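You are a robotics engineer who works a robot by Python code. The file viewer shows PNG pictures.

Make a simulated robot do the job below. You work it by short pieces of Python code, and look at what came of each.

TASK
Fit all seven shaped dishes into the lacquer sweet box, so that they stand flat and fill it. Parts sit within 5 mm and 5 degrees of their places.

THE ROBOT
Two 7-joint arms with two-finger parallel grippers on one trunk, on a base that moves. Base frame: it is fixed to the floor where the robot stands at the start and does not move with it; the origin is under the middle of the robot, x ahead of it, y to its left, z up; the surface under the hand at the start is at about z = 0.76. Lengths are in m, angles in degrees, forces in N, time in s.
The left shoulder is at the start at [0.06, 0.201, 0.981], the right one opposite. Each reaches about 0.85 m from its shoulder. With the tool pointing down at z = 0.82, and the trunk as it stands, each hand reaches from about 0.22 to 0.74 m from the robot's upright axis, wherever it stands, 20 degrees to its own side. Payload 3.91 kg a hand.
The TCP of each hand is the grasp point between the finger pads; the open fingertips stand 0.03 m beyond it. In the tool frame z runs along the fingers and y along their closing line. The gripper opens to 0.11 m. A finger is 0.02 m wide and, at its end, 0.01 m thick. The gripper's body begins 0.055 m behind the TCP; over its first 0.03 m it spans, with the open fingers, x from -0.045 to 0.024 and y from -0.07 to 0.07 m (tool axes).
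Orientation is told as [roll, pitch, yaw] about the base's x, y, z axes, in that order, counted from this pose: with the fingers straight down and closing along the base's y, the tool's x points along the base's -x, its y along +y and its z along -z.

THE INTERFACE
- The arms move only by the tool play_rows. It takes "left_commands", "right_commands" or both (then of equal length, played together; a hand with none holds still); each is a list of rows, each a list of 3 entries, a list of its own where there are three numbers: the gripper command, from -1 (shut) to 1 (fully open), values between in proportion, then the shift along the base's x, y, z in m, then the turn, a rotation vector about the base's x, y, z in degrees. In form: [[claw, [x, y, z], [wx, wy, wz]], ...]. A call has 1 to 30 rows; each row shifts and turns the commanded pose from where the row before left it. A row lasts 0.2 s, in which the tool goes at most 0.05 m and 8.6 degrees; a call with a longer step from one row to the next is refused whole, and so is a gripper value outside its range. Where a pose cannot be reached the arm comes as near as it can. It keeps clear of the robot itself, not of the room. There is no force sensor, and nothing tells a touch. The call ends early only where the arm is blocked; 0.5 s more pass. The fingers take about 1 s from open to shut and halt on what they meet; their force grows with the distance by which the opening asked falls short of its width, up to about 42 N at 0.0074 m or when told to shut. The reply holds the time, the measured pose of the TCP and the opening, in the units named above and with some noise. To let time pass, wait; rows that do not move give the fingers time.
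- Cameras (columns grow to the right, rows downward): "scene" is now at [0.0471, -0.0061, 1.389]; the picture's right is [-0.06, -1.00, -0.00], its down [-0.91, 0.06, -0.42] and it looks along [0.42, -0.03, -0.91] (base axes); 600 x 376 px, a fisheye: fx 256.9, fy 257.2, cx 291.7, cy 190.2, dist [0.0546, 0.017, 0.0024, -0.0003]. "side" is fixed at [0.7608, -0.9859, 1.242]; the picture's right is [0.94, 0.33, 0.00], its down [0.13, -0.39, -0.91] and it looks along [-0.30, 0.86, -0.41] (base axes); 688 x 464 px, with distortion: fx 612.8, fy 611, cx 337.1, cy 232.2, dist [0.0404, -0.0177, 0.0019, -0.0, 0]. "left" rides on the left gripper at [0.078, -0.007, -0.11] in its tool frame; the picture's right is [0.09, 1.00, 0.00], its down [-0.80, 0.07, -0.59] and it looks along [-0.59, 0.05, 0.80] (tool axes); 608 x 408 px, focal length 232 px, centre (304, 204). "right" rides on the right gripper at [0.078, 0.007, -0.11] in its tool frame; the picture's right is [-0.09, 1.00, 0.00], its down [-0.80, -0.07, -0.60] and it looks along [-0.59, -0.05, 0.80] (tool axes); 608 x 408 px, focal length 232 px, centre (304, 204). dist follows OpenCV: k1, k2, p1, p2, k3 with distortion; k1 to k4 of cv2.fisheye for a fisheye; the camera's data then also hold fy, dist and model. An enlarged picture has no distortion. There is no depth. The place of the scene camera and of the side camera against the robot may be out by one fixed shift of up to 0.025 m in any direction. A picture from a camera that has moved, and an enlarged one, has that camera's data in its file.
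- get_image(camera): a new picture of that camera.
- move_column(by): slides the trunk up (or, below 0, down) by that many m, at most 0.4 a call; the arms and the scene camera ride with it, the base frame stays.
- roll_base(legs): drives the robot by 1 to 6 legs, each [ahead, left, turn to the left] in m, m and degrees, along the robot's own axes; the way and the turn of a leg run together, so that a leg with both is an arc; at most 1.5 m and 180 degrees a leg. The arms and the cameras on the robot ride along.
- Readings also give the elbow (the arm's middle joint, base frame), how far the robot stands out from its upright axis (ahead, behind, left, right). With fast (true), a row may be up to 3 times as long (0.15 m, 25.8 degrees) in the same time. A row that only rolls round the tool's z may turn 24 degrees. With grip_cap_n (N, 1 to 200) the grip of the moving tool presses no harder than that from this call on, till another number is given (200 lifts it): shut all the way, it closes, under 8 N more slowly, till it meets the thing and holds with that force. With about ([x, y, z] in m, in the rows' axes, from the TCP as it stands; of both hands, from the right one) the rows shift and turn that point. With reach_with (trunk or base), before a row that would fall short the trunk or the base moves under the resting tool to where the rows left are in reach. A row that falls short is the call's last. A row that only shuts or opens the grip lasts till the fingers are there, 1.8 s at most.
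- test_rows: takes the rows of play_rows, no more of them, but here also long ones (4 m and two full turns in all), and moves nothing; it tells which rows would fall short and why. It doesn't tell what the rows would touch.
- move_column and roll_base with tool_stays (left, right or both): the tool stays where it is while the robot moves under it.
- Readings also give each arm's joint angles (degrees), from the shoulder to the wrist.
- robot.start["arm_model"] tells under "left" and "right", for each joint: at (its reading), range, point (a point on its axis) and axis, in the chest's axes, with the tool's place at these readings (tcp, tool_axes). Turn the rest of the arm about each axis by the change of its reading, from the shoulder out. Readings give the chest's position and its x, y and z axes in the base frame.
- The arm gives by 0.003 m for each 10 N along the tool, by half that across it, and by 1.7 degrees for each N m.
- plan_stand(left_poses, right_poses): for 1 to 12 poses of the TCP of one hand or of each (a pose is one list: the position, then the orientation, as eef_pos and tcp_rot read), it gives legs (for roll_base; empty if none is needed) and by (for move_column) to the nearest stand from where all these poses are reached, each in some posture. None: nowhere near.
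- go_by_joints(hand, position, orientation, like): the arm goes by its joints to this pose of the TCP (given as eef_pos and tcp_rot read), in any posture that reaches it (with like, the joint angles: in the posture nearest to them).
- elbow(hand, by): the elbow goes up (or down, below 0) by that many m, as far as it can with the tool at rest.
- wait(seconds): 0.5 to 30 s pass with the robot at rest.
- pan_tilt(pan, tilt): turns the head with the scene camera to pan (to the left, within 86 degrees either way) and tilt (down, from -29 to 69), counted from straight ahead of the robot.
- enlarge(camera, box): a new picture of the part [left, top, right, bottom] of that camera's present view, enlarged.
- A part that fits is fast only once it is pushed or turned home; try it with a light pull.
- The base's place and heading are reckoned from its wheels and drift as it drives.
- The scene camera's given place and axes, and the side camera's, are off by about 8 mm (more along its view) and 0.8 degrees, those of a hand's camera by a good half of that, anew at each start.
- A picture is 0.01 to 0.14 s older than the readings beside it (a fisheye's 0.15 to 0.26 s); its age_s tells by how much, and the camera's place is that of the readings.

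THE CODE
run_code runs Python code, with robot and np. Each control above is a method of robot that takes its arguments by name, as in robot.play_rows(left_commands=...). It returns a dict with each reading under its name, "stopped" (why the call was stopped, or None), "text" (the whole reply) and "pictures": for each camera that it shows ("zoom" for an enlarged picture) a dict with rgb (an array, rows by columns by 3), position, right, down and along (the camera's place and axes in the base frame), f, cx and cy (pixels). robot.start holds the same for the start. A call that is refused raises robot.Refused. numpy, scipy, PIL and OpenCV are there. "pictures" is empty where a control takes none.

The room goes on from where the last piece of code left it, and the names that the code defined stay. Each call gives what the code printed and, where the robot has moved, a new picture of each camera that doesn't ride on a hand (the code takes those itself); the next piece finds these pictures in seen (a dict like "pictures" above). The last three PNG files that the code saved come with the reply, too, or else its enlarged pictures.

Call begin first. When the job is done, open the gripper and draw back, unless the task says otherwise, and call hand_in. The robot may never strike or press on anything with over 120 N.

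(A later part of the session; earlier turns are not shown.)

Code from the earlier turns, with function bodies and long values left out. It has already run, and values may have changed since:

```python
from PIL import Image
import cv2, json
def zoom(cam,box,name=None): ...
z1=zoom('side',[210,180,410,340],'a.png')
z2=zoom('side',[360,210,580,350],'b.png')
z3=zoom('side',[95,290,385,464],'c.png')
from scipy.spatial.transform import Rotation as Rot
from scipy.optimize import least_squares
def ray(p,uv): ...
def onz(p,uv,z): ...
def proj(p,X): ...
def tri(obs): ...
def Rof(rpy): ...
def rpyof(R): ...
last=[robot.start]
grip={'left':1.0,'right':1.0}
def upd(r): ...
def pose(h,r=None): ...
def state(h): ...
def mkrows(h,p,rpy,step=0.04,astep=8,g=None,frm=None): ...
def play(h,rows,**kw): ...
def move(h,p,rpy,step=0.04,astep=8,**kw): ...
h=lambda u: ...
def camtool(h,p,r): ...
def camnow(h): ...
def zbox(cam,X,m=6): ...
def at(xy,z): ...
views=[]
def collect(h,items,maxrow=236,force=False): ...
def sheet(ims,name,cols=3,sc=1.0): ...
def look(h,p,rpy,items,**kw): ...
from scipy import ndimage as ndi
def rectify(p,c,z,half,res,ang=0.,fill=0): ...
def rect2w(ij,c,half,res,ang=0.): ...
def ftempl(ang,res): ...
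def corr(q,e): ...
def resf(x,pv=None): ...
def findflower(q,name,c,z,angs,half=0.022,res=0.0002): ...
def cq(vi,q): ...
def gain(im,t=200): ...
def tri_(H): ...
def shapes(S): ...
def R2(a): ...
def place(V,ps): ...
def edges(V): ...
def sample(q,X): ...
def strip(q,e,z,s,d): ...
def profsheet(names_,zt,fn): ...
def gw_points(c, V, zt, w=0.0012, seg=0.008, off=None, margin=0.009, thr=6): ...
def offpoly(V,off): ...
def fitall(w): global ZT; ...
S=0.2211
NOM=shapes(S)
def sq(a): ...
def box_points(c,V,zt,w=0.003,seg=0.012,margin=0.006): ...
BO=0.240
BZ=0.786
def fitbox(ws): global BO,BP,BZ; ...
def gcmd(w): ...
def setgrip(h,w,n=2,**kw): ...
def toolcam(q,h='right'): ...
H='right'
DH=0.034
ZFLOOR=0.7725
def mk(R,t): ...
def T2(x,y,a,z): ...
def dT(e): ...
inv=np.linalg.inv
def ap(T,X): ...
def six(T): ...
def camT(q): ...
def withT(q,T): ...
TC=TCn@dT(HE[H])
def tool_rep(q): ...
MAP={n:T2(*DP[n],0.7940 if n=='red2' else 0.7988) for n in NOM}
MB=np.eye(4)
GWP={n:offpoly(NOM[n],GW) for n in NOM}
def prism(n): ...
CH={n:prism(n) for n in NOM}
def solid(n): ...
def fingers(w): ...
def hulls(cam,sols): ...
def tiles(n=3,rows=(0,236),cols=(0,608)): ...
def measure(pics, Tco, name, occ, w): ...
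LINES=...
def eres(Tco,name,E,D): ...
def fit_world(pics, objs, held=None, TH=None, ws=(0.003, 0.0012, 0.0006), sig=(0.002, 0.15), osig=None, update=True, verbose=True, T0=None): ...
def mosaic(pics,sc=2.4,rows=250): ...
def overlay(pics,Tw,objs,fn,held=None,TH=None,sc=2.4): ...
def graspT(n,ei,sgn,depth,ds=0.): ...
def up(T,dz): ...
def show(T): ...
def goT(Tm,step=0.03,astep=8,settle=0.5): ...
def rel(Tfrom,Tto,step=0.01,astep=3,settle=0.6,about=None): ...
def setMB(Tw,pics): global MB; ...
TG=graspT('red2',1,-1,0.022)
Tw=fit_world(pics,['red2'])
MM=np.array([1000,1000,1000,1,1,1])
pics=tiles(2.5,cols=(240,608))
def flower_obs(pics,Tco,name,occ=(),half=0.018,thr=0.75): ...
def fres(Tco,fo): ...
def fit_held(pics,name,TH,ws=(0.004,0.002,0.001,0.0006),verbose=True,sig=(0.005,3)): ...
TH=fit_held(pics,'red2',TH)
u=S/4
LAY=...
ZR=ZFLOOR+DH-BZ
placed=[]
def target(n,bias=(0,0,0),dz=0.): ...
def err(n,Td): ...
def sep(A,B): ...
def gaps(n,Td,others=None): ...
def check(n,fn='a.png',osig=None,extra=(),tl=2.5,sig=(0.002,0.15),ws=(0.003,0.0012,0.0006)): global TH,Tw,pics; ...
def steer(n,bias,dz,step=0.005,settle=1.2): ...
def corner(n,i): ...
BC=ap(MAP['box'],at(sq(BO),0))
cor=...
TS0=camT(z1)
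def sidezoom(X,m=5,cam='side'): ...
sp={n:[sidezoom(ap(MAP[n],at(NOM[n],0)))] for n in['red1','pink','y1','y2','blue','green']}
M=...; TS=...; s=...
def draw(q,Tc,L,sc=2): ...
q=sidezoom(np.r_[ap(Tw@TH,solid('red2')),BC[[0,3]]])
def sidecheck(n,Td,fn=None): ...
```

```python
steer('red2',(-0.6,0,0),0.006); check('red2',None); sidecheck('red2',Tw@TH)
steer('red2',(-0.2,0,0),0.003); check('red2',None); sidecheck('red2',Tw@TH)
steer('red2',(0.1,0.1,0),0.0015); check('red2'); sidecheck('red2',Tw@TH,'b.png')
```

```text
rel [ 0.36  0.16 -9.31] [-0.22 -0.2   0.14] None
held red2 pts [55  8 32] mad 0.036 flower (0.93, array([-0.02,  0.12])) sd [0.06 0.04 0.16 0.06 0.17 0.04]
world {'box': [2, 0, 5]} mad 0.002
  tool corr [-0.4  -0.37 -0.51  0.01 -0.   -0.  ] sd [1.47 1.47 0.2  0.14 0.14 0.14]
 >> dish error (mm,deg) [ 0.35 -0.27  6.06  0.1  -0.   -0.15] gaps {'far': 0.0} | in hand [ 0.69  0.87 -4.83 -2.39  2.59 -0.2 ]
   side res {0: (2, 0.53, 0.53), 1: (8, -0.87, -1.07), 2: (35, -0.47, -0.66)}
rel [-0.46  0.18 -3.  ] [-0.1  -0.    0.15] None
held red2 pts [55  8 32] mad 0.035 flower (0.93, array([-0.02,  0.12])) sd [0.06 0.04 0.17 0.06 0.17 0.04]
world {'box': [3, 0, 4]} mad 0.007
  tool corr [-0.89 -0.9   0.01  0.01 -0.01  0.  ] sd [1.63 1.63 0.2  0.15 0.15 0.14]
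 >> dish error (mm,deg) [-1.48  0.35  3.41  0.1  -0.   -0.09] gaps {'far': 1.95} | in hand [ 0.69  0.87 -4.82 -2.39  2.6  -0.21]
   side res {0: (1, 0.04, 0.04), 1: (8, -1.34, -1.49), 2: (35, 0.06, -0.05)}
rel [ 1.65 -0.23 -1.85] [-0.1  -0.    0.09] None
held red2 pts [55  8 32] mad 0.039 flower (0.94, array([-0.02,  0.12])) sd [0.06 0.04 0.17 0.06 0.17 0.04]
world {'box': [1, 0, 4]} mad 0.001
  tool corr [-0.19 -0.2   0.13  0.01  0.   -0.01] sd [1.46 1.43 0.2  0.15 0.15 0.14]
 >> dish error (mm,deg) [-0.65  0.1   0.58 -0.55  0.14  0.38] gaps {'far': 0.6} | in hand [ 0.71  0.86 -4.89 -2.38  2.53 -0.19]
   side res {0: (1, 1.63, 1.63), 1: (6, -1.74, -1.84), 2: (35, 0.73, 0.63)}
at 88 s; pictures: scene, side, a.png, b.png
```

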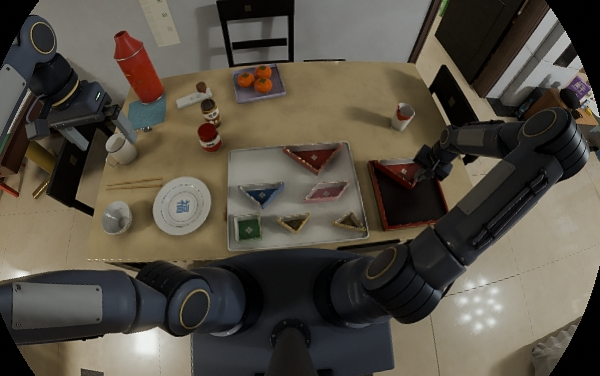

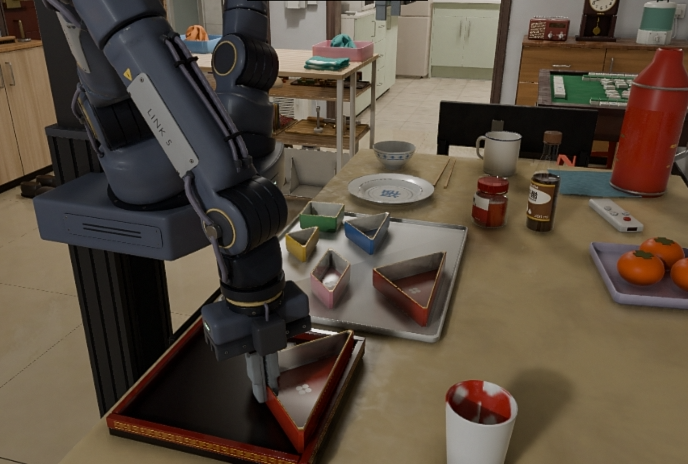

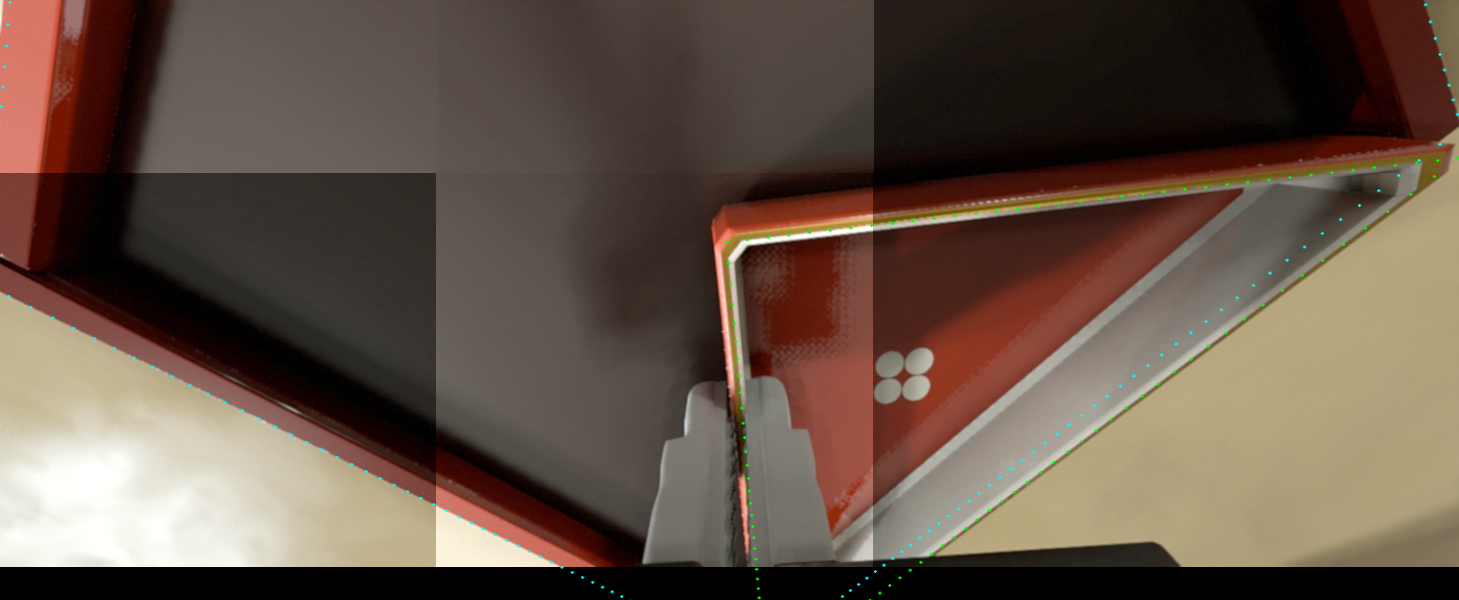

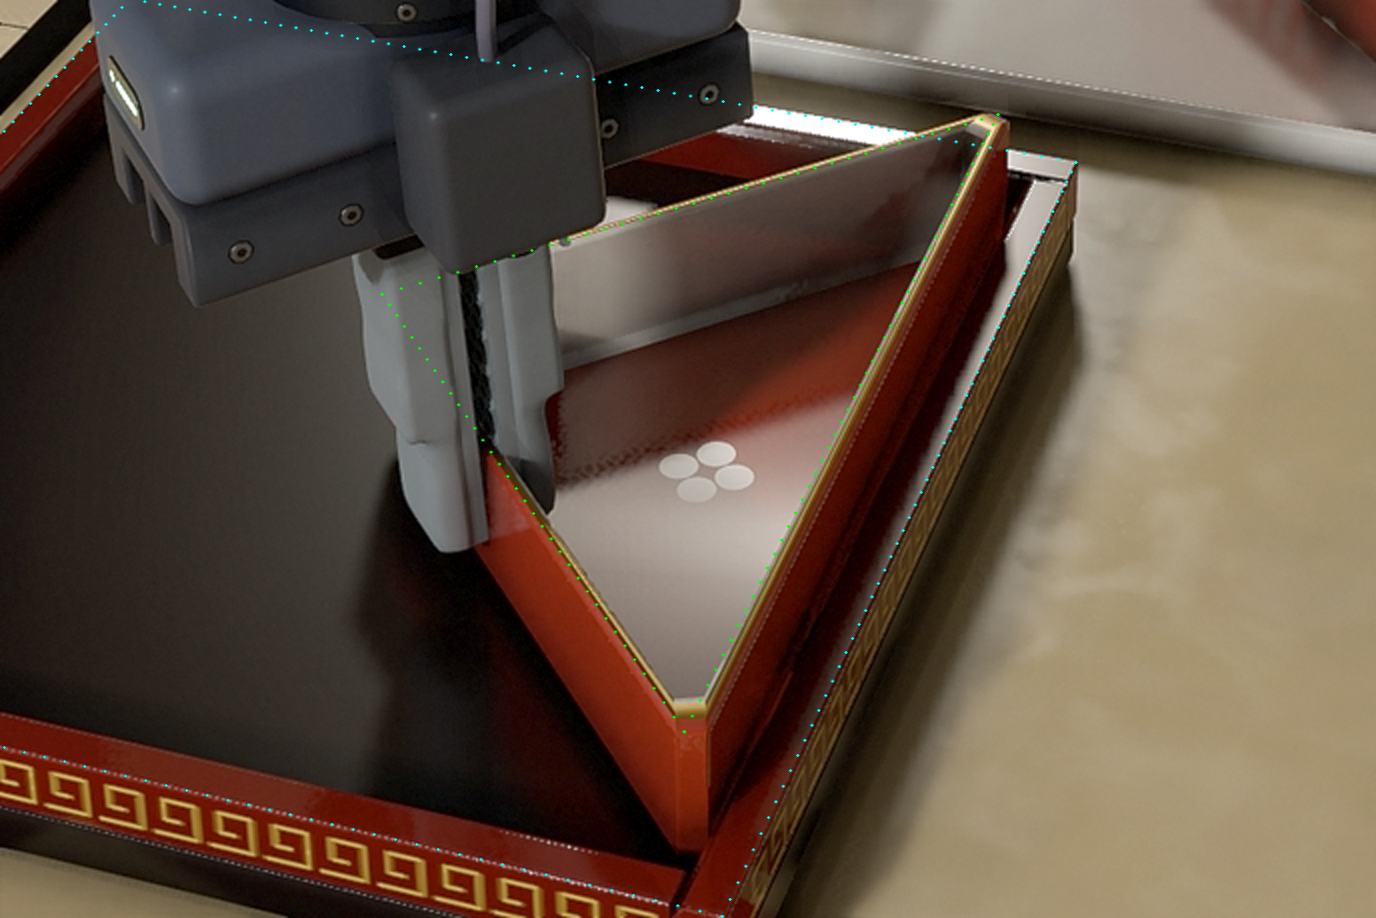

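```python
BI=BO-0.015
def box_points(c,V,zt,w=0.003,seg=0.012,margin=0.006):
    out=[]; d=np.arange(-w-0.002,w+0.002,0.00005)
    for kind,VV in((0,V),(1,offpoly(V,-0.0075))):
      for ei,e in enumerate(edges(VV)):
        n=int((e[3]-2*margin)/seg); bs=np.linspace(margin,e[3]-margin,n+1)
        if kind==1 and w>0.0015: continue
        for k in range(n):
            ss=np.linspace(bs[k],bs[k+1],16); st=strip(c,e,zt,ss,d)
            if np.isnan(st).any(): continue
            pr_=st.mean(0); m=np.abs(d)<=w
            if kind==0:
                g=ndi.gaussian_filter1d(pr_[:,1]-0.3*pr_[:,0],5,order=1)*20; th=8
            else:
                g=np.linalg.norm(ndi.gaussian_filter1d(pr_,4,order=1,axis=0),axis=1)*20; th=15
            i=np.argmax(np.where(m,g,-1e9))
            if not(m[i-1] and m[i+1]) or g[i]<th: continue
            inn=pr_[max(i-25,0)]; out_=pr_[min(i+25,len(d)-1)]; ri=inn[1]/(inn[0]+1); ro=out_[1]/(out_[0]+1)
            if kind==0 and not(ro>0.6 and ri<0.62 and ro-ri>0.25): continue
            if kind==1 and not(ro<0.62 and out_[0]>25): continue
            dd=d[i]+0.00005*0.5*(g[i-1]-g[i+1])/(g[i-1]-2*g[i]+g[i+1])
            X=np.r_[e[0]+e[1]*ss.mean()+e[2]*dd,zt]; out.append((ei+4*kind,proj(c,X)[0],g[i]))
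    return out
EE=edges(sq(BO))+edges(sq(BI)); LINES['box']=(np.array([e[2] for e in EE]),np.array([e[2]@e[0] for e in EE]))
# check the inner edge's place on the earlier box views
for vi in(6,7,9):
    ps=[q for q in views[vi]['pics'] if q['name'][:2]=='bc']; Tc=inv(MAP['box'])@camT(cq(vi,ps[0]))
    E,D,UV=measure(ps,Tc,'box',[],0.001); r_=eres(Tc,'box',E,D)*1000
    print(vi,{int(i):(int((E==i).sum()),round(float(np.median(r_[E==i])),2),round(float(r_[E==i].std()),2)) for i in np.unique(E)})
Tw=fit_world(pics,['box'],'red2',TH,ws=(0.003,0.0014,0.001,0.0006)); print(err('red2',Tw@TH),gaps('red2',Tw@TH)); sidecheck('red2',Tw@TH)
Tc=inv(MAP['box'])@Tw@TC; E,D,UV=measure(pics,Tc,'box',[ap(inv(MAP['box'])@Tw@TH,solid('red2'))]+[ap(inv(MAP['box'])@Tw,f) for f in fingers(0.003)],0.001); r_=eres(Tc,'box',E,D)*1000
print({int(i):(int((E==i).sum()),round(float(np.median(r_[E==i])),2),round(float(r_[E==i].std()),2)) for i in np.unique(E)})
```

```text
6 {0: (17, 0.04, 0.04), 1: (20, 0.11, 0.02), 2: (9, 0.2, 0.09), 3: (25, 0.1, 0.06), 4: (14, -0.31, 0.04), 5: (18, -0.56, 0.02), 6: (8, 0.15, 0.24), 7: (20, -0.46, 0.12)}
7 {0: (23, 0.09, 0.05), 1: (16, 0.12, 0.02), 2: (3, 0.18, 0.03), 3: (10, 0.07, 0.07), 4: (21, -0.21, 0.06), 5: (10, 0.02, 0.2), 6: (9, -0.33, 0.01), 7: (2, -0.14, 0.43)}
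9 {0: (20, 0.04, 0.05), 1: (18, 0.07, 0.01), 2: (25, 0.06, 0.06), 3: (13, 0.03, 0.02), 4: (16, -0.57, 0.17), 5: (16, -0.19, 0.05), 6: (23, 0.23, 0.19), 7: (6, 0.26, 0.27)}
world {'box': [0, 0, 15, 0, 3, 8, 19]} mad 0.041
  tool corr [-0.53  1.17  0.04  0.23 -0.1  -0.01] sd [0.3  0.51 0.11 0.14 0.15 0.11]
[ 0.53  0.8   0.54 -0.77  0.23  0.38] {'far': -0.59}
   side res {0: (1, 0.66, 0.66), 1: (8, -0.29, -0.44), 2: (35, -0.38, -0.62)}
{2: (15, -0.07, 0.06), 4: (3, 0.01, 0.0), 5: (8, 0.01, 0.05), 6: (20, 0.05, 0.2)}
at 88 s; pictures: 256_zoom.png
```

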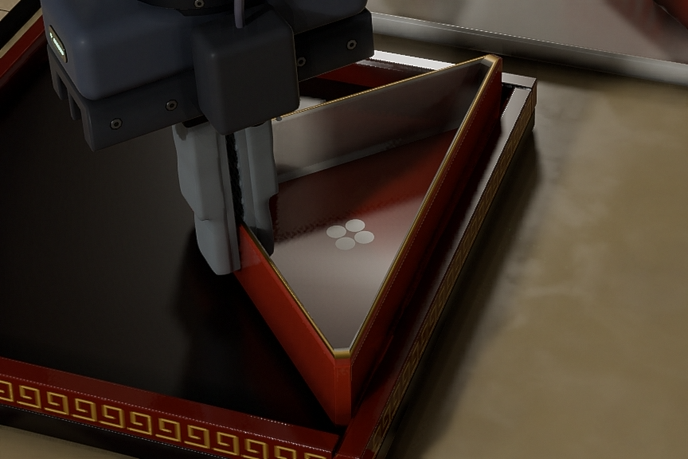

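```python
BI=BO-0.0155; EE=edges(sq(BO))+edges(sq(BI)); LINES['box']=(np.array([e[2] for e in EE]),np.array([e[2]@e[0] for e in EE]))
WS=(0.003,0.0014,0.001,0.0006)
steer('red2',(0.1,0.3,0),-0.001); check('red2',None,ws=WS); sidecheck('red2',Tw@TH,'b.png'); state(H)
```

```text
rel [-0.7  -0.42 -2.18] [ 0.78 -0.2  -0.38] None
held red2 pts [55  8 32] mad 0.038 flower (0.94, array([-0.02,  0.12])) sd [0.06 0.04 0.17 0.06 0.17 0.04]
world {'box': [0, 0, 15, 0, 3, 7, 20]} mad 0.032
  tool corr [ 1.35  4.21  0.18  1.3  -1.29 -0.04] sd [0.45 0.68 0.12 0.2  0.24 0.15]
 >> dish error (mm,deg) [ 1.95  3.03 -1.41 -1.51 -0.07 -0.17] gaps {'far': -1.66, 'left': 2.67} | in hand [ 0.68  0.87 -4.82 -2.39  2.61 -0.21]
   side res {2: (13, -1.14, -1.73)}
right t 90.1 pos [0.4934, -0.454, 0.8166] rot [3.9, 0.1, -43.3] w 0.0031 q [43.8, 35.9, 7.2, 99.7, -28.7, 34.8, 26.6] stopped None
at 90 s; pictures: scene, side, b.png
```

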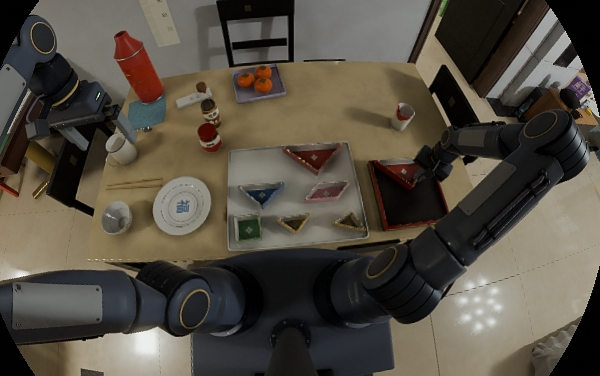

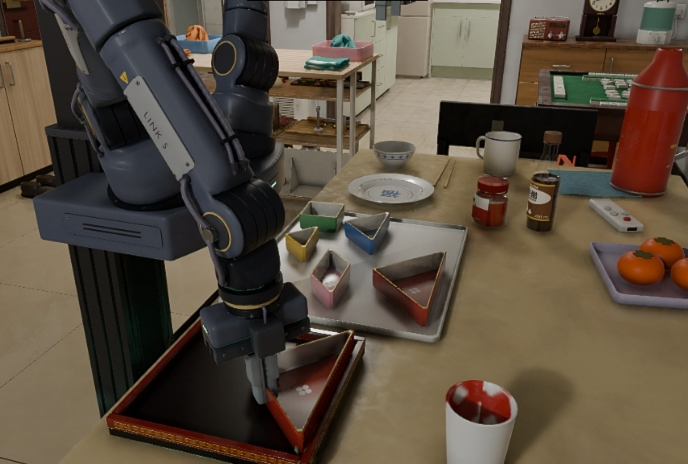

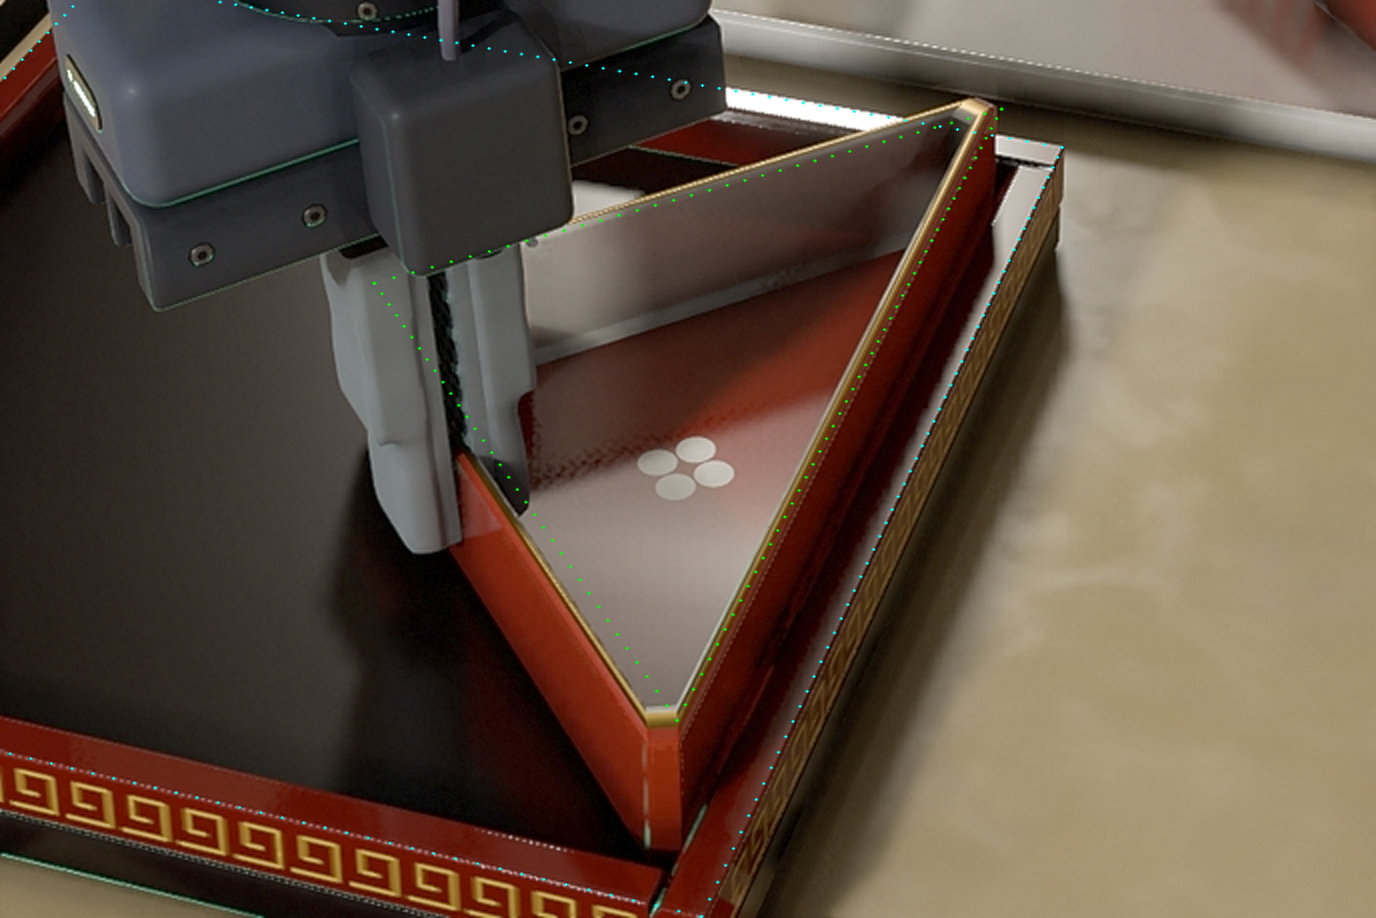

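```python
def rob(r,c): return np.sign(r)*c*np.sqrt(np.log1p((r/c)**2))
def wts(E,name,side=False):
    n=np.bincount(E,minlength=8)[E]
    sy=np.full(len(E),0.0004 if side else 0.00004) if name!='box' else np.where(E<4,0.00007,0.0003)
    return np.sqrt(0.00008**2+n*sy**2)
def fit_world(pics,objs,held=None,TH=None,ws=WS,sig=(0.001,0.1),osig=None,update=True,verbose=True,T0=None,side=None):
    osig=osig or {}; wd=last[0][H+'_width']
    T0=MB@tool_rep(pics[0]) if T0 is None else T0
    fr=[n for n in objs if n in osig]; x=np.zeros(6+3*len(fr))
    pri=np.r_[[sig[0]]*3,[np.radians(sig[1])]*2,np.radians(sig[2] if len(sig)>2 else sig[1])]
    for n in fr: pri=np.r_[pri,osig[n][0],osig[n][0],np.radians(osig[n][1])]
    def unpack(x):
        Tw=T0@dT(x[:6]); O={n:MAP[n] for n in objs}
        for i,n in enumerate(fr): O[n]=MAP[n]@dT(np.r_[x[6+3*i:8+3*i],0,0,0,x[8+3*i]])
        return Tw,O
    for w in ws:
        Tw,O=unpack(x); occ=[ap(Tw,f) for f in fingers(wd)]
        if side is not None: MS=measure([side],inv(Tw@TH)@TS,held,[ap(inv(TH),f) for f in fingers(wd)],max(w,0.0015))
        if held: occ.append(ap(Tw@TH,solid(held)))
        M={};FO={}
        for n in objs:
            oc=occ+([ap(O[m],solid(m)) for m in objs if m!='box'] if n=='box' else [])
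            M[n]=measure(pics,inv(O[n])@Tw@TC,n,[ap(inv(O[n]),o) for o in oc],w)
            FO[n]=None if n=='box' else flower_obs(pics,inv(O[n])@Tw@TC,n,half=0.016,thr=0.88)
        W={n:wts(M[n][0],n) for n in objs}; cc=max(0.00025,w/3)
        def f(e):
            Tw,O=unpack(x+e); r=[]
            for n in objs:
                Tco=inv(O[n])@Tw@TC
                r.append(rob(eres(Tco,n,M[n][0],M[n][1]),cc*(2 if n=='box' else 1))/W[n]); r.append(rob(fres(Tco,FO[n]),cc)/0.00012)
            if side is not None: r.append(rob(eres(inv(Tw@TH)@TS,held,MS[0],MS[1]),0.001)/wts(MS[0],held,True))
            return np.concatenate(r+[(x+e)/pri])
        s=least_squares(f,np.zeros(len(x)),x_scale=pri); x=x+s.x
    Tw,O=unpack(x); sd=np.sqrt(np.diag(np.linalg.inv(s.jac.T@s.jac)))
    if verbose:
        for n in objs:
            E=M[n][0]; r_=eres(inv(O[n])@Tw@TC,n,E,M[n][1])*1000
            if len(E): print('  ',n,' '.join('e%d:%d/%.2f'%(i,(E==i).sum(),np.median(r_[E==i])) for i in np.unique(E)),'' if FO[n] is None else (fres(inv(O[n])@Tw@TC,FO[n])*1000).round(2))
        print('  tool corr',(x[:6]*np.r_[[1000]*3,[57.3]*3]).round(2),'sd',(sd[:6]*np.r_[[1000]*3,[57.3]*3]).round(2))
        for i,n in enumerate(fr): print('  ',n,'moved',(x[6+3*i:9+3*i]*[1000,1000,57.3]).round(2),'sd',(sd[6+3*i:9+3*i]*[1000,1000,57.3]).round(2))
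    if update:
        for n in fr: MAP[n]=O[n]
    return Tw
def check(n,fn='a.png',osig=None,extra=(),tl=2.5,sig=(0.001,0.1),ws=WS,side=False):
    global pics,TH,Tw
    pics=tiles(tl); TH=fit_held(pics,n,TH,ws=(0.003,0.001,0.0006))
    ob=['box']+[m for m in placed if m!=n]+list(extra)
    q=sidezoom(ap(MB@tool_rep(pics[0])@TH,solid(n)),m=12) if side else None
    Tw=fit_world(pics,ob,n,TH,osig=osig,sig=sig,ws=ws,side=q)
    print(' >> dish error (mm,deg)',err(n,Tw@TH),'gaps',gaps(n,Tw@TH),'| in hand',(six(TG@TH)*MM).round(2))
    if fn: overlay(pics,Tw,ob,fn,n,TH)
check('red2',side=True); sidecheck('red2',Tw@TH,'b.png')
```

```text
held red2 pts [55  8 32] mad 0.038 flower (0.94, array([-0.02,  0.12])) sd [0.06 0.04 0.17 0.06 0.17 0.04]
   box e2:15/-0.00 e5:8/0.28 e6:19/0.41 
  tool corr [ 0.14  1.   -0.69 -0.09 -0.01 -0.05] sd [0.23 0.29 0.2  0.07 0.09 0.07]
 >> dish error (mm,deg) [ 0.45  0.25  0.5   0.38 -0.15 -0.07] gaps {'far': -0.04} | in hand [ 0.68  0.87 -4.82 -2.39  2.61 -0.21]
   side res {0: (2, 0.27, 0.25), 1: (7, 0.12, 0.05), 2: (35, -0.12, -0.17)}
at 90 s; pictures: a.png, b.png
```

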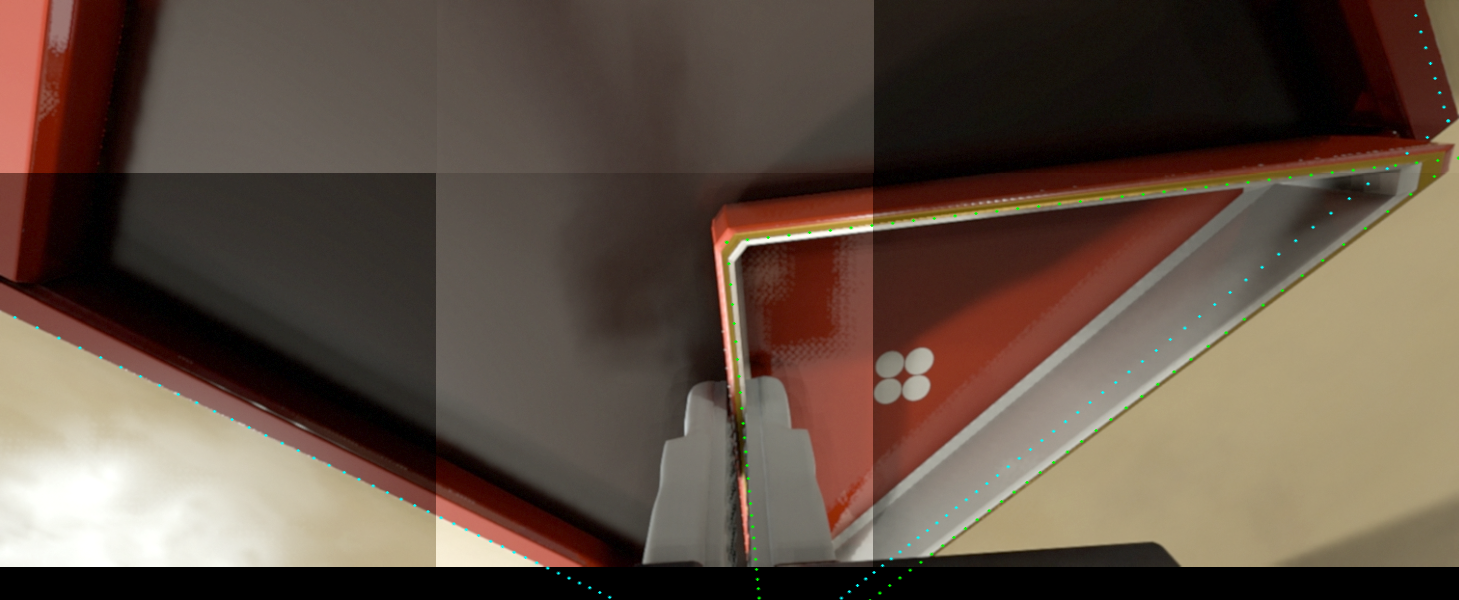

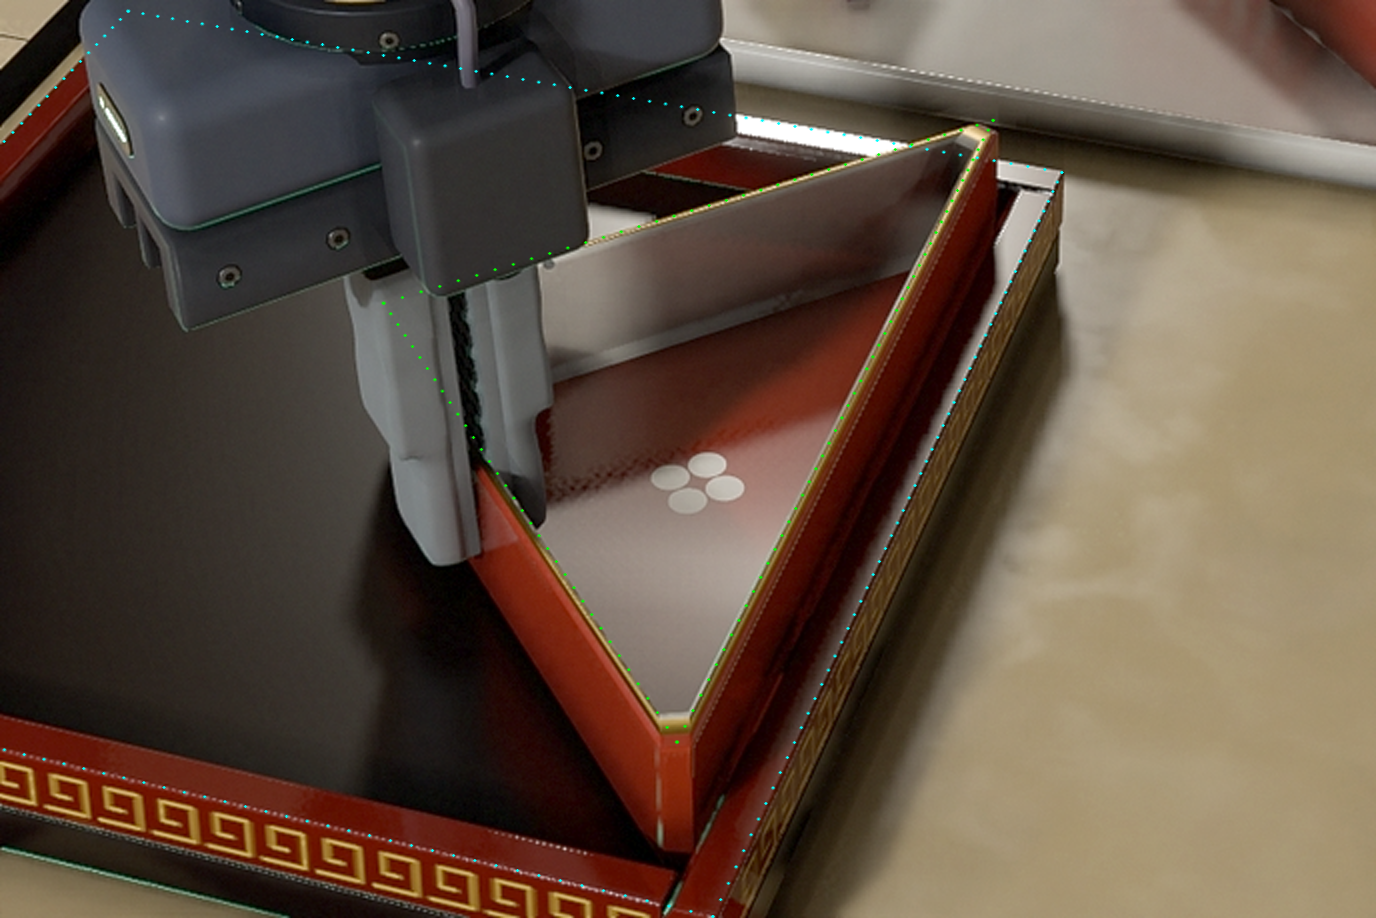

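```python
def nudge(d,w=(0,0,0),settle=1.0):
    r=play(H,[[grip[H],[x/1000 for x in d],list(w)]]); st=r['stopped']; upd(robot.wait(seconds=settle)); return st
THa=TH.copy()
for i in range(4):
    nudge((0,0,-1)); pics=tiles(2.5,cols=(240,608)); TH=fit_held(pics,'red2',TH,ws=(0.002,0.001,0.0006),verbose=False)
    ch=six(inv(THa)@TH)*MM; print(i,ch.round(2),show(tool_rep(pics[0])),last[0]['right_eef_pos'])
    if np.abs(ch[3:5]).max()>0.15 or abs(ch[2])>0.2: break
```

```text
0 [ 0.01 -0.01  0.04 -0.01  0.06 -0.01] [  0.4921  -0.4531   0.8142   3.7713  -0.1235 -43.3461] [0.4937, -0.4528, 0.8155]
1 [-0.01 -0.01  0.09 -0.01  0.13 -0.02] [  0.492   -0.4527   0.8143   3.7411  -0.1324 -43.3161] [0.4936, -0.4525, 0.8155]
2 [ 0.   -0.01  0.07 -0.    0.07 -0.01] [  0.4918  -0.4528   0.8142   3.8296  -0.1043 -43.2754] [0.4935, -0.4526, 0.8155]
3 [-0.03  0.01  0.08 -0.02  0.05  0.01] [  0.4918  -0.4526   0.8143   3.7549  -0.1267 -43.3087] [0.4935, -0.4524, 0.8154]
at 95 s; pictures: scene, side, 296_zoom.png, 297_zoom.png, 298_zoom.png
```

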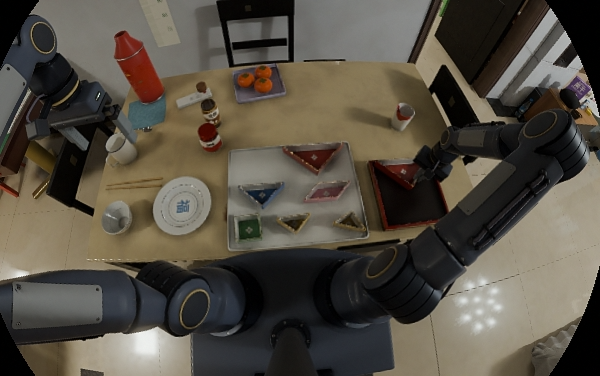

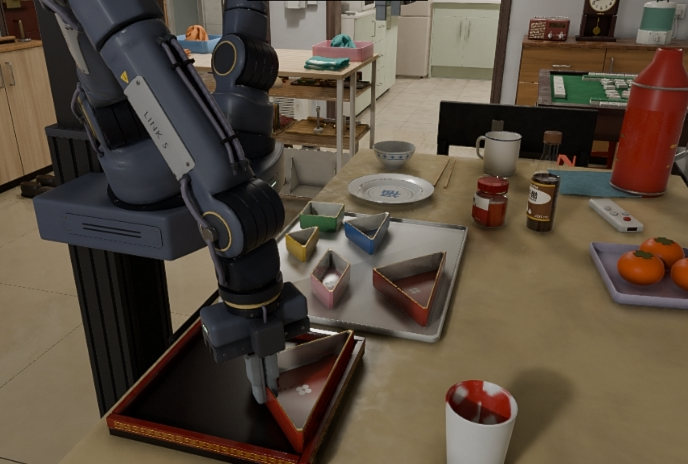

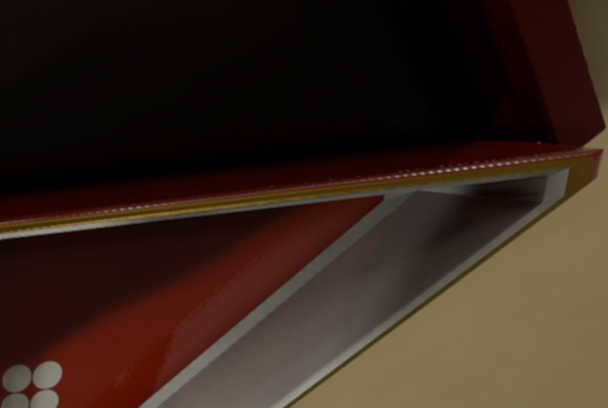

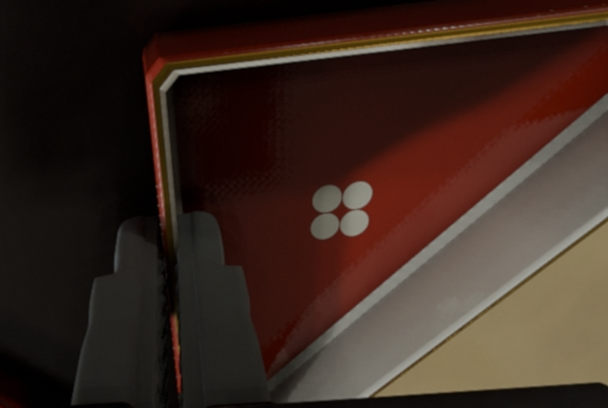

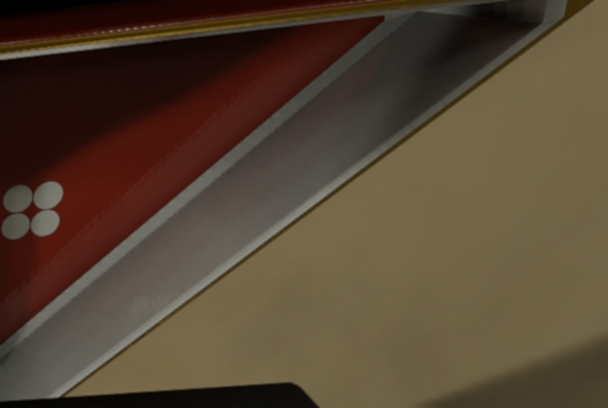

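```python
nudge((0,0,2.5)); state(H); print(setgrip(H,0.016)); state(H)
play(H,[[grip[H],[0,0,0.01],[0,0,0]]]*4)
MAP['red2']=target('red2',(0.3,0.3,0),-0.001); placed=['red2']
goT(mk(Rof([0,0,2]),[0.44,-0.42,0.95]),settle=1.0)
pics=tiles(2.5); Tw=fit_world(pics,['box'],'red2',inv(MB@tool_rep(pics[0]))@MAP['red2'])
TH=fit_held(pics,'red2',inv(Tw)@MAP['red2']); print(err('red2',Tw@TH),gaps('red2',Tw@TH))
overlay(pics,Tw,['box'],'a.png','red2',TH)
```

```text
right t 96.8 pos [0.4932, -0.4525, 0.8155] rot [3.9, 0.0, -43.2] w 0.0031 q [43.7, 35.8, 7.1, 100.0, -28.7, 34.5, 26.6] stopped None
0.0162
right t 98.4 pos [0.4938, -0.4536, 0.8138] rot [3.9, 0.0, -43.2] w 0.0162 q [43.6, 36.1, 7.0, 99.8, -28.8, 34.5, 26.7] stopped None
right t 102.4 pos [0.4389, -0.4197, 0.949] rot [0.2, 0.0, 1.7] w 0.0162 q [47.6, 12.0, 18.4, 111.2, -27.5, 50.4, -15.4] stopped None
   box e0:69/-0.01 e1:4/0.02 e2:75/-0.02 e4:25/0.04 e5:16/-0.26 e6:74/0.29 
  tool corr [ 0.43 -0.32 -1.06  0.01 -0.    0.03] sd [0.26 0.36 0.12 0.09 0.08 0.05]
held red2 pts [28  7 13] mad 0.045 flower (0.84, array([ 0.05, -0.03])) sd [0.11 0.03 0.22 0.06 0.11 0.03]
[-0.53  0.77 -0.78 -0.08 -0.2   0.07] {'far': 0.92}
at 102 s; pictures: scene, side, a.png
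```

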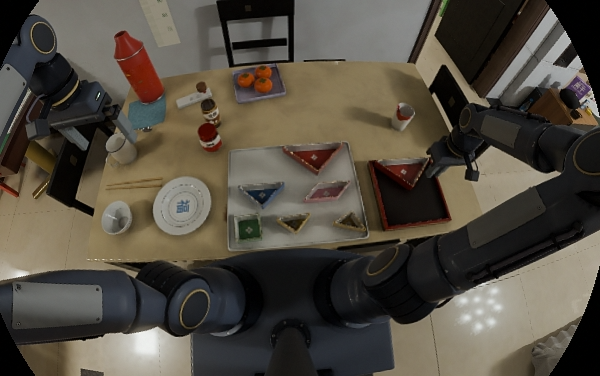

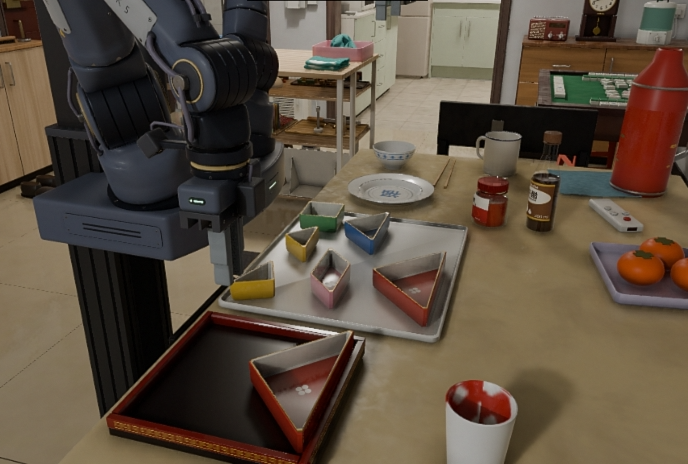

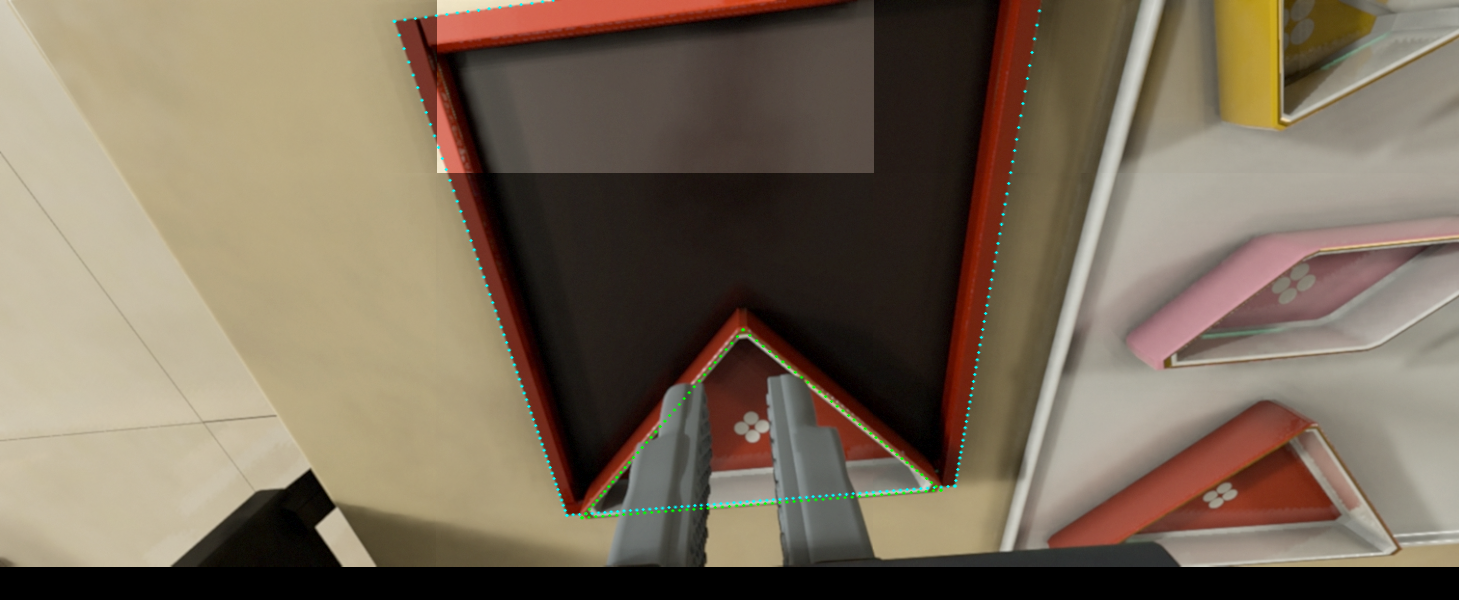

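```python
r=upd(robot.roll_base(legs=[[-0.10,0,0]])); print(r['stopped'],r['robot x, y, heading'])
setgrip(H,0.11)
SURV=mk(Rof([0,18,2]),[0.495,-0.425,0.96])
goT(SURV,settle=1.2)
pics=tiles(2.5); MAP['red2']=target('red2',(-0.3,0.7,0),-0.0008)
Tw=fit_world(pics,['box','y2','pink','red1'],'red2',inv(MB@tool_rep(pics[0]))@MAP['red2'],sig=(0.004,0.1,0.5),ws=(0.005,0.003,0.0014,0.0008)); setMB(Tw,pics)
Tw=fit_world(pics,['box'],'red2',inv(Tw)@MAP['red2'],T0=Tw)
TH=fit_held(pics,'red2',inv(Tw)@MAP['red2']); print(err('red2',Tw@TH),gaps('red2',Tw@TH))
overlay(pics,Tw,['box','y2','pink','red1'],'a.png','red2',TH)
```

```text
None [-0.0036, 0.0026, 0.1]
right t 108.5 pos [0.4943, -0.4254, 0.9612] rot [0.1, 17.9, 1.7] w 0.11 q [27.4, 43.3, 15.7, 62.9, -34.3, 89.3, -8.2] stopped None
   box e0:52/-0.46 e1:20/0.14 e2:64/-0.04 e4:35/-0.15 e5:27/0.20 e6:65/0.33 
   y2 e1:10/0.01 e2:1/-0.08 
   pink e0:8/-0.07 e1:22/-0.30 e2:19/-0.14 e3:34/-0.03 
   red1 e0:17/0.12 [-0.55 -0.11]
  tool corr [-1.1  -0.21  0.23 -0.07  0.14 -0.08] sd [0.18 0.13 0.11 0.03 0.04 0.02]
MB [ 0.0006 -0.0004  0.      0.      0.      0.0988]
   box e0:52/-0.01 e1:20/0.00 e2:64/0.02 e4:36/0.28 e5:29/0.01 e6:68/0.37 
  tool corr [-0.21  0.19 -0.74  0.   -0.    0.03] sd [0.33 0.36 0.14 0.09 0.08 0.05]
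held red2 pts [42 35 46] mad 0.031 flower (0.85, array([-0.  , -0.02])) sd [0.02 0.02 0.1  0.06 0.11 0.02]
[-0.53  0.54 -0.54  0.26 -0.02  0.12] {'far': 0.94}
at 108 s; pictures: scene, side, a.png
```

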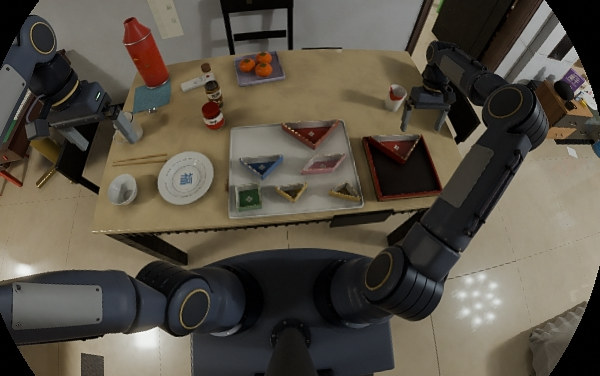

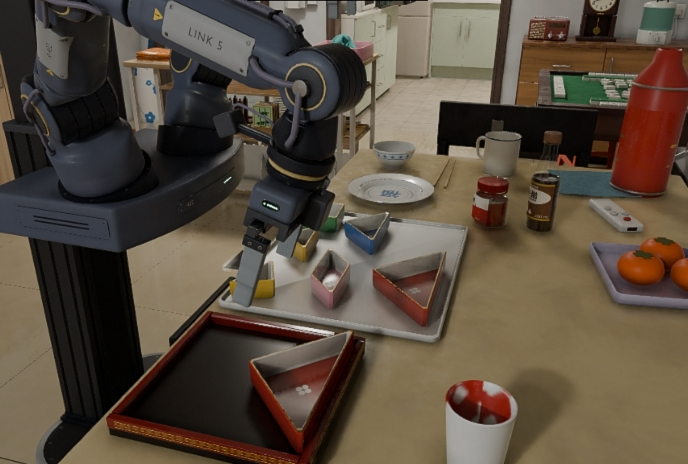

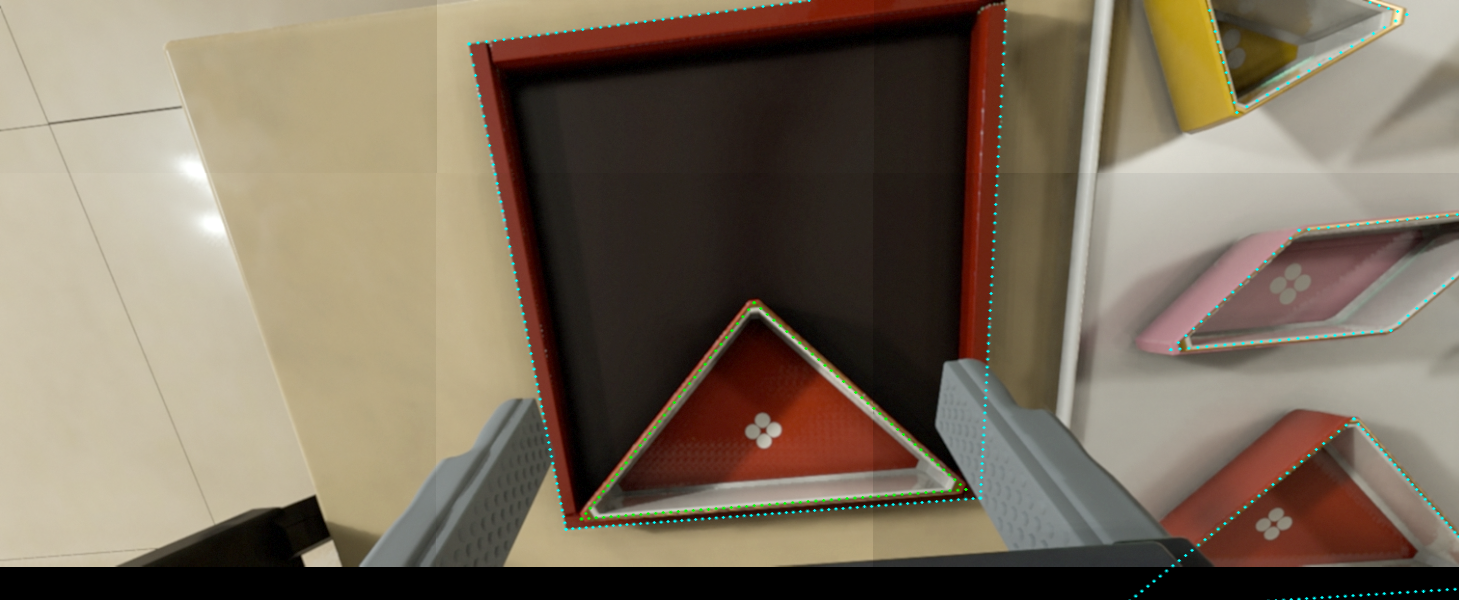

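```python
ZR=0.0204; MAP['red2']=target('red2',(-0.53,0.54,0.12))
survs=[pics]
goT(mk(Rof([0,0,2]),[0.52,-0.42,0.90]),settle=1.2)
def quick():
    ps=[zoom(H,[152,20,456,224])]
    T=fit_world(ps,['box','red2'],verbose=False,ws=(0.002,0.001,0.0006)); return T,tool_rep(ps[0])
Ta,Ra=quick()
for d,w in [((0,0,0),(0,0,0)),((0.5,0,0),(0,0,0)),((0.5,0,0),(0,0,0)),((-0.5,0,0),(0,0,0)),((0,0.5,0),(0,0,0)),((0,-0.5,0),(0,0,0)),((0,0,0),(0,0,0.2)),((0,0,0),(0,0,-0.2)),((0,0,-3),(0,0,0)),((0,0,-3),(0,0,0)),((0,0,-5),(0,0,0)),((0,0,-5),(0,0,0)),((0,0,-5),(0,0,0))]:
    nudge(d,w,1.2); Tb,Rb=quick()
    dd=lambda A,B:np.r_[(B[:3,3]-A[:3,3])*1000,Rot.from_matrix(B[:3,:3]@A[:3,:3].T).as_rotvec(degrees=True)].round(2)
    print(d,w,'seen',dd(Ta,Tb),'rep',dd(Ra,Rb)); Ta,Ra=Tb,Rb
```

```text
right t 110.7 pos [0.5197, -0.4201, 0.9] rot [-0.2, 0.1, 1.9] w 0.11 q [33.7, 42.0, 19.2, 76.1, -36.8, 61.4, -4.5] stopped None
(0, 0, 0) (0, 0, 0) seen [ 0.    0.02 -0.02 -0.    0.   -0.01] rep [-0.    0.01 -0.    0.    0.    0.  ]
(0.5, 0, 0) (0, 0, 0) seen [ 0.15 -0.48 -0.73 -0.01 -0.1   0.  ] rep [ 1.98 -1.55 -0.83 -0.04 -0.2   0.02]
(0.5, 0, 0) (0, 0, 0) seen [ 0.97 -0.29  0.17  0.01  0.04  0.  ] rep [-1.11  0.66  0.25  0.07  0.11  0.02]
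(-0.5, 0, 0) (0, 0, 0) seen [-1.06 -0.11  0.15 -0.    0.03 -0.02] rep [-0.43 -0.57  0.09 -0.01  0.01 -0.11]
(0, 0.5, 0) (0, 0, 0) seen [-0.    0.01  0.   -0.01 -0.02  0.01] rep [ 0.    0.01  0.    0.   -0.   -0.  ]
(0, -0.5, 0) (0, 0, 0) seen [ 0.89 -0.28 -0.83  0.01 -0.02  0.02] rep [ 0.37 -0.79 -0.76 -0.02 -0.03  0.1 ]
(0, 0, 0) (0, 0, 0.2) seen [-0.02  0.01 -0.01 -0.   -0.   -0.  ] rep [-0.    0.01 -0.1   0.    0.    0.  ]
(0, 0, 0) (0, 0, -0.2) seen [ 0.   -0.02 -0.01  0.    0.    0.  ] rep [-0.   -0.01  0.   -0.    0.   -0.  ]
(0, 0, -3) (0, 0, 0) seen [-0.03 -0.16 -2.79 -0.02  0.04 -0.04] rep [ 0.07  0.45 -2.98 -0.06  0.06 -0.11]
(0, 0, -3) (0, 0, 0) seen [-0.7   0.24 -3.52  0.03 -0.03  0.04] rep [-0.22  0.46 -3.16  0.11 -0.04  0.11]
(0, 0, -5) (0, 0, 0) seen [-0.08 -0.19 -4.84 -0.01  0.02 -0.01] rep [-0.67 -0.66 -4.95 -0.03  0.04 -0.  ]
(0, 0, -5) (0, 0, 0) seen [-0.1   0.05 -5.    0.   -0.02 -0.  ] rep [-0.38  1.79 -4.49  0.03 -0.01  0.02]
(0, 0, -5) (0, 0, 0) seen [ 0.32 -0.27 -4.55 -0.03  0.01 -0.03] rep [ 0.75 -2.19 -5.23 -0.11  0.03 -0.06]
at 132 s; pictures: scene, side, 361_zoom.png, 364_zoom.png, 367_zoom.png
```

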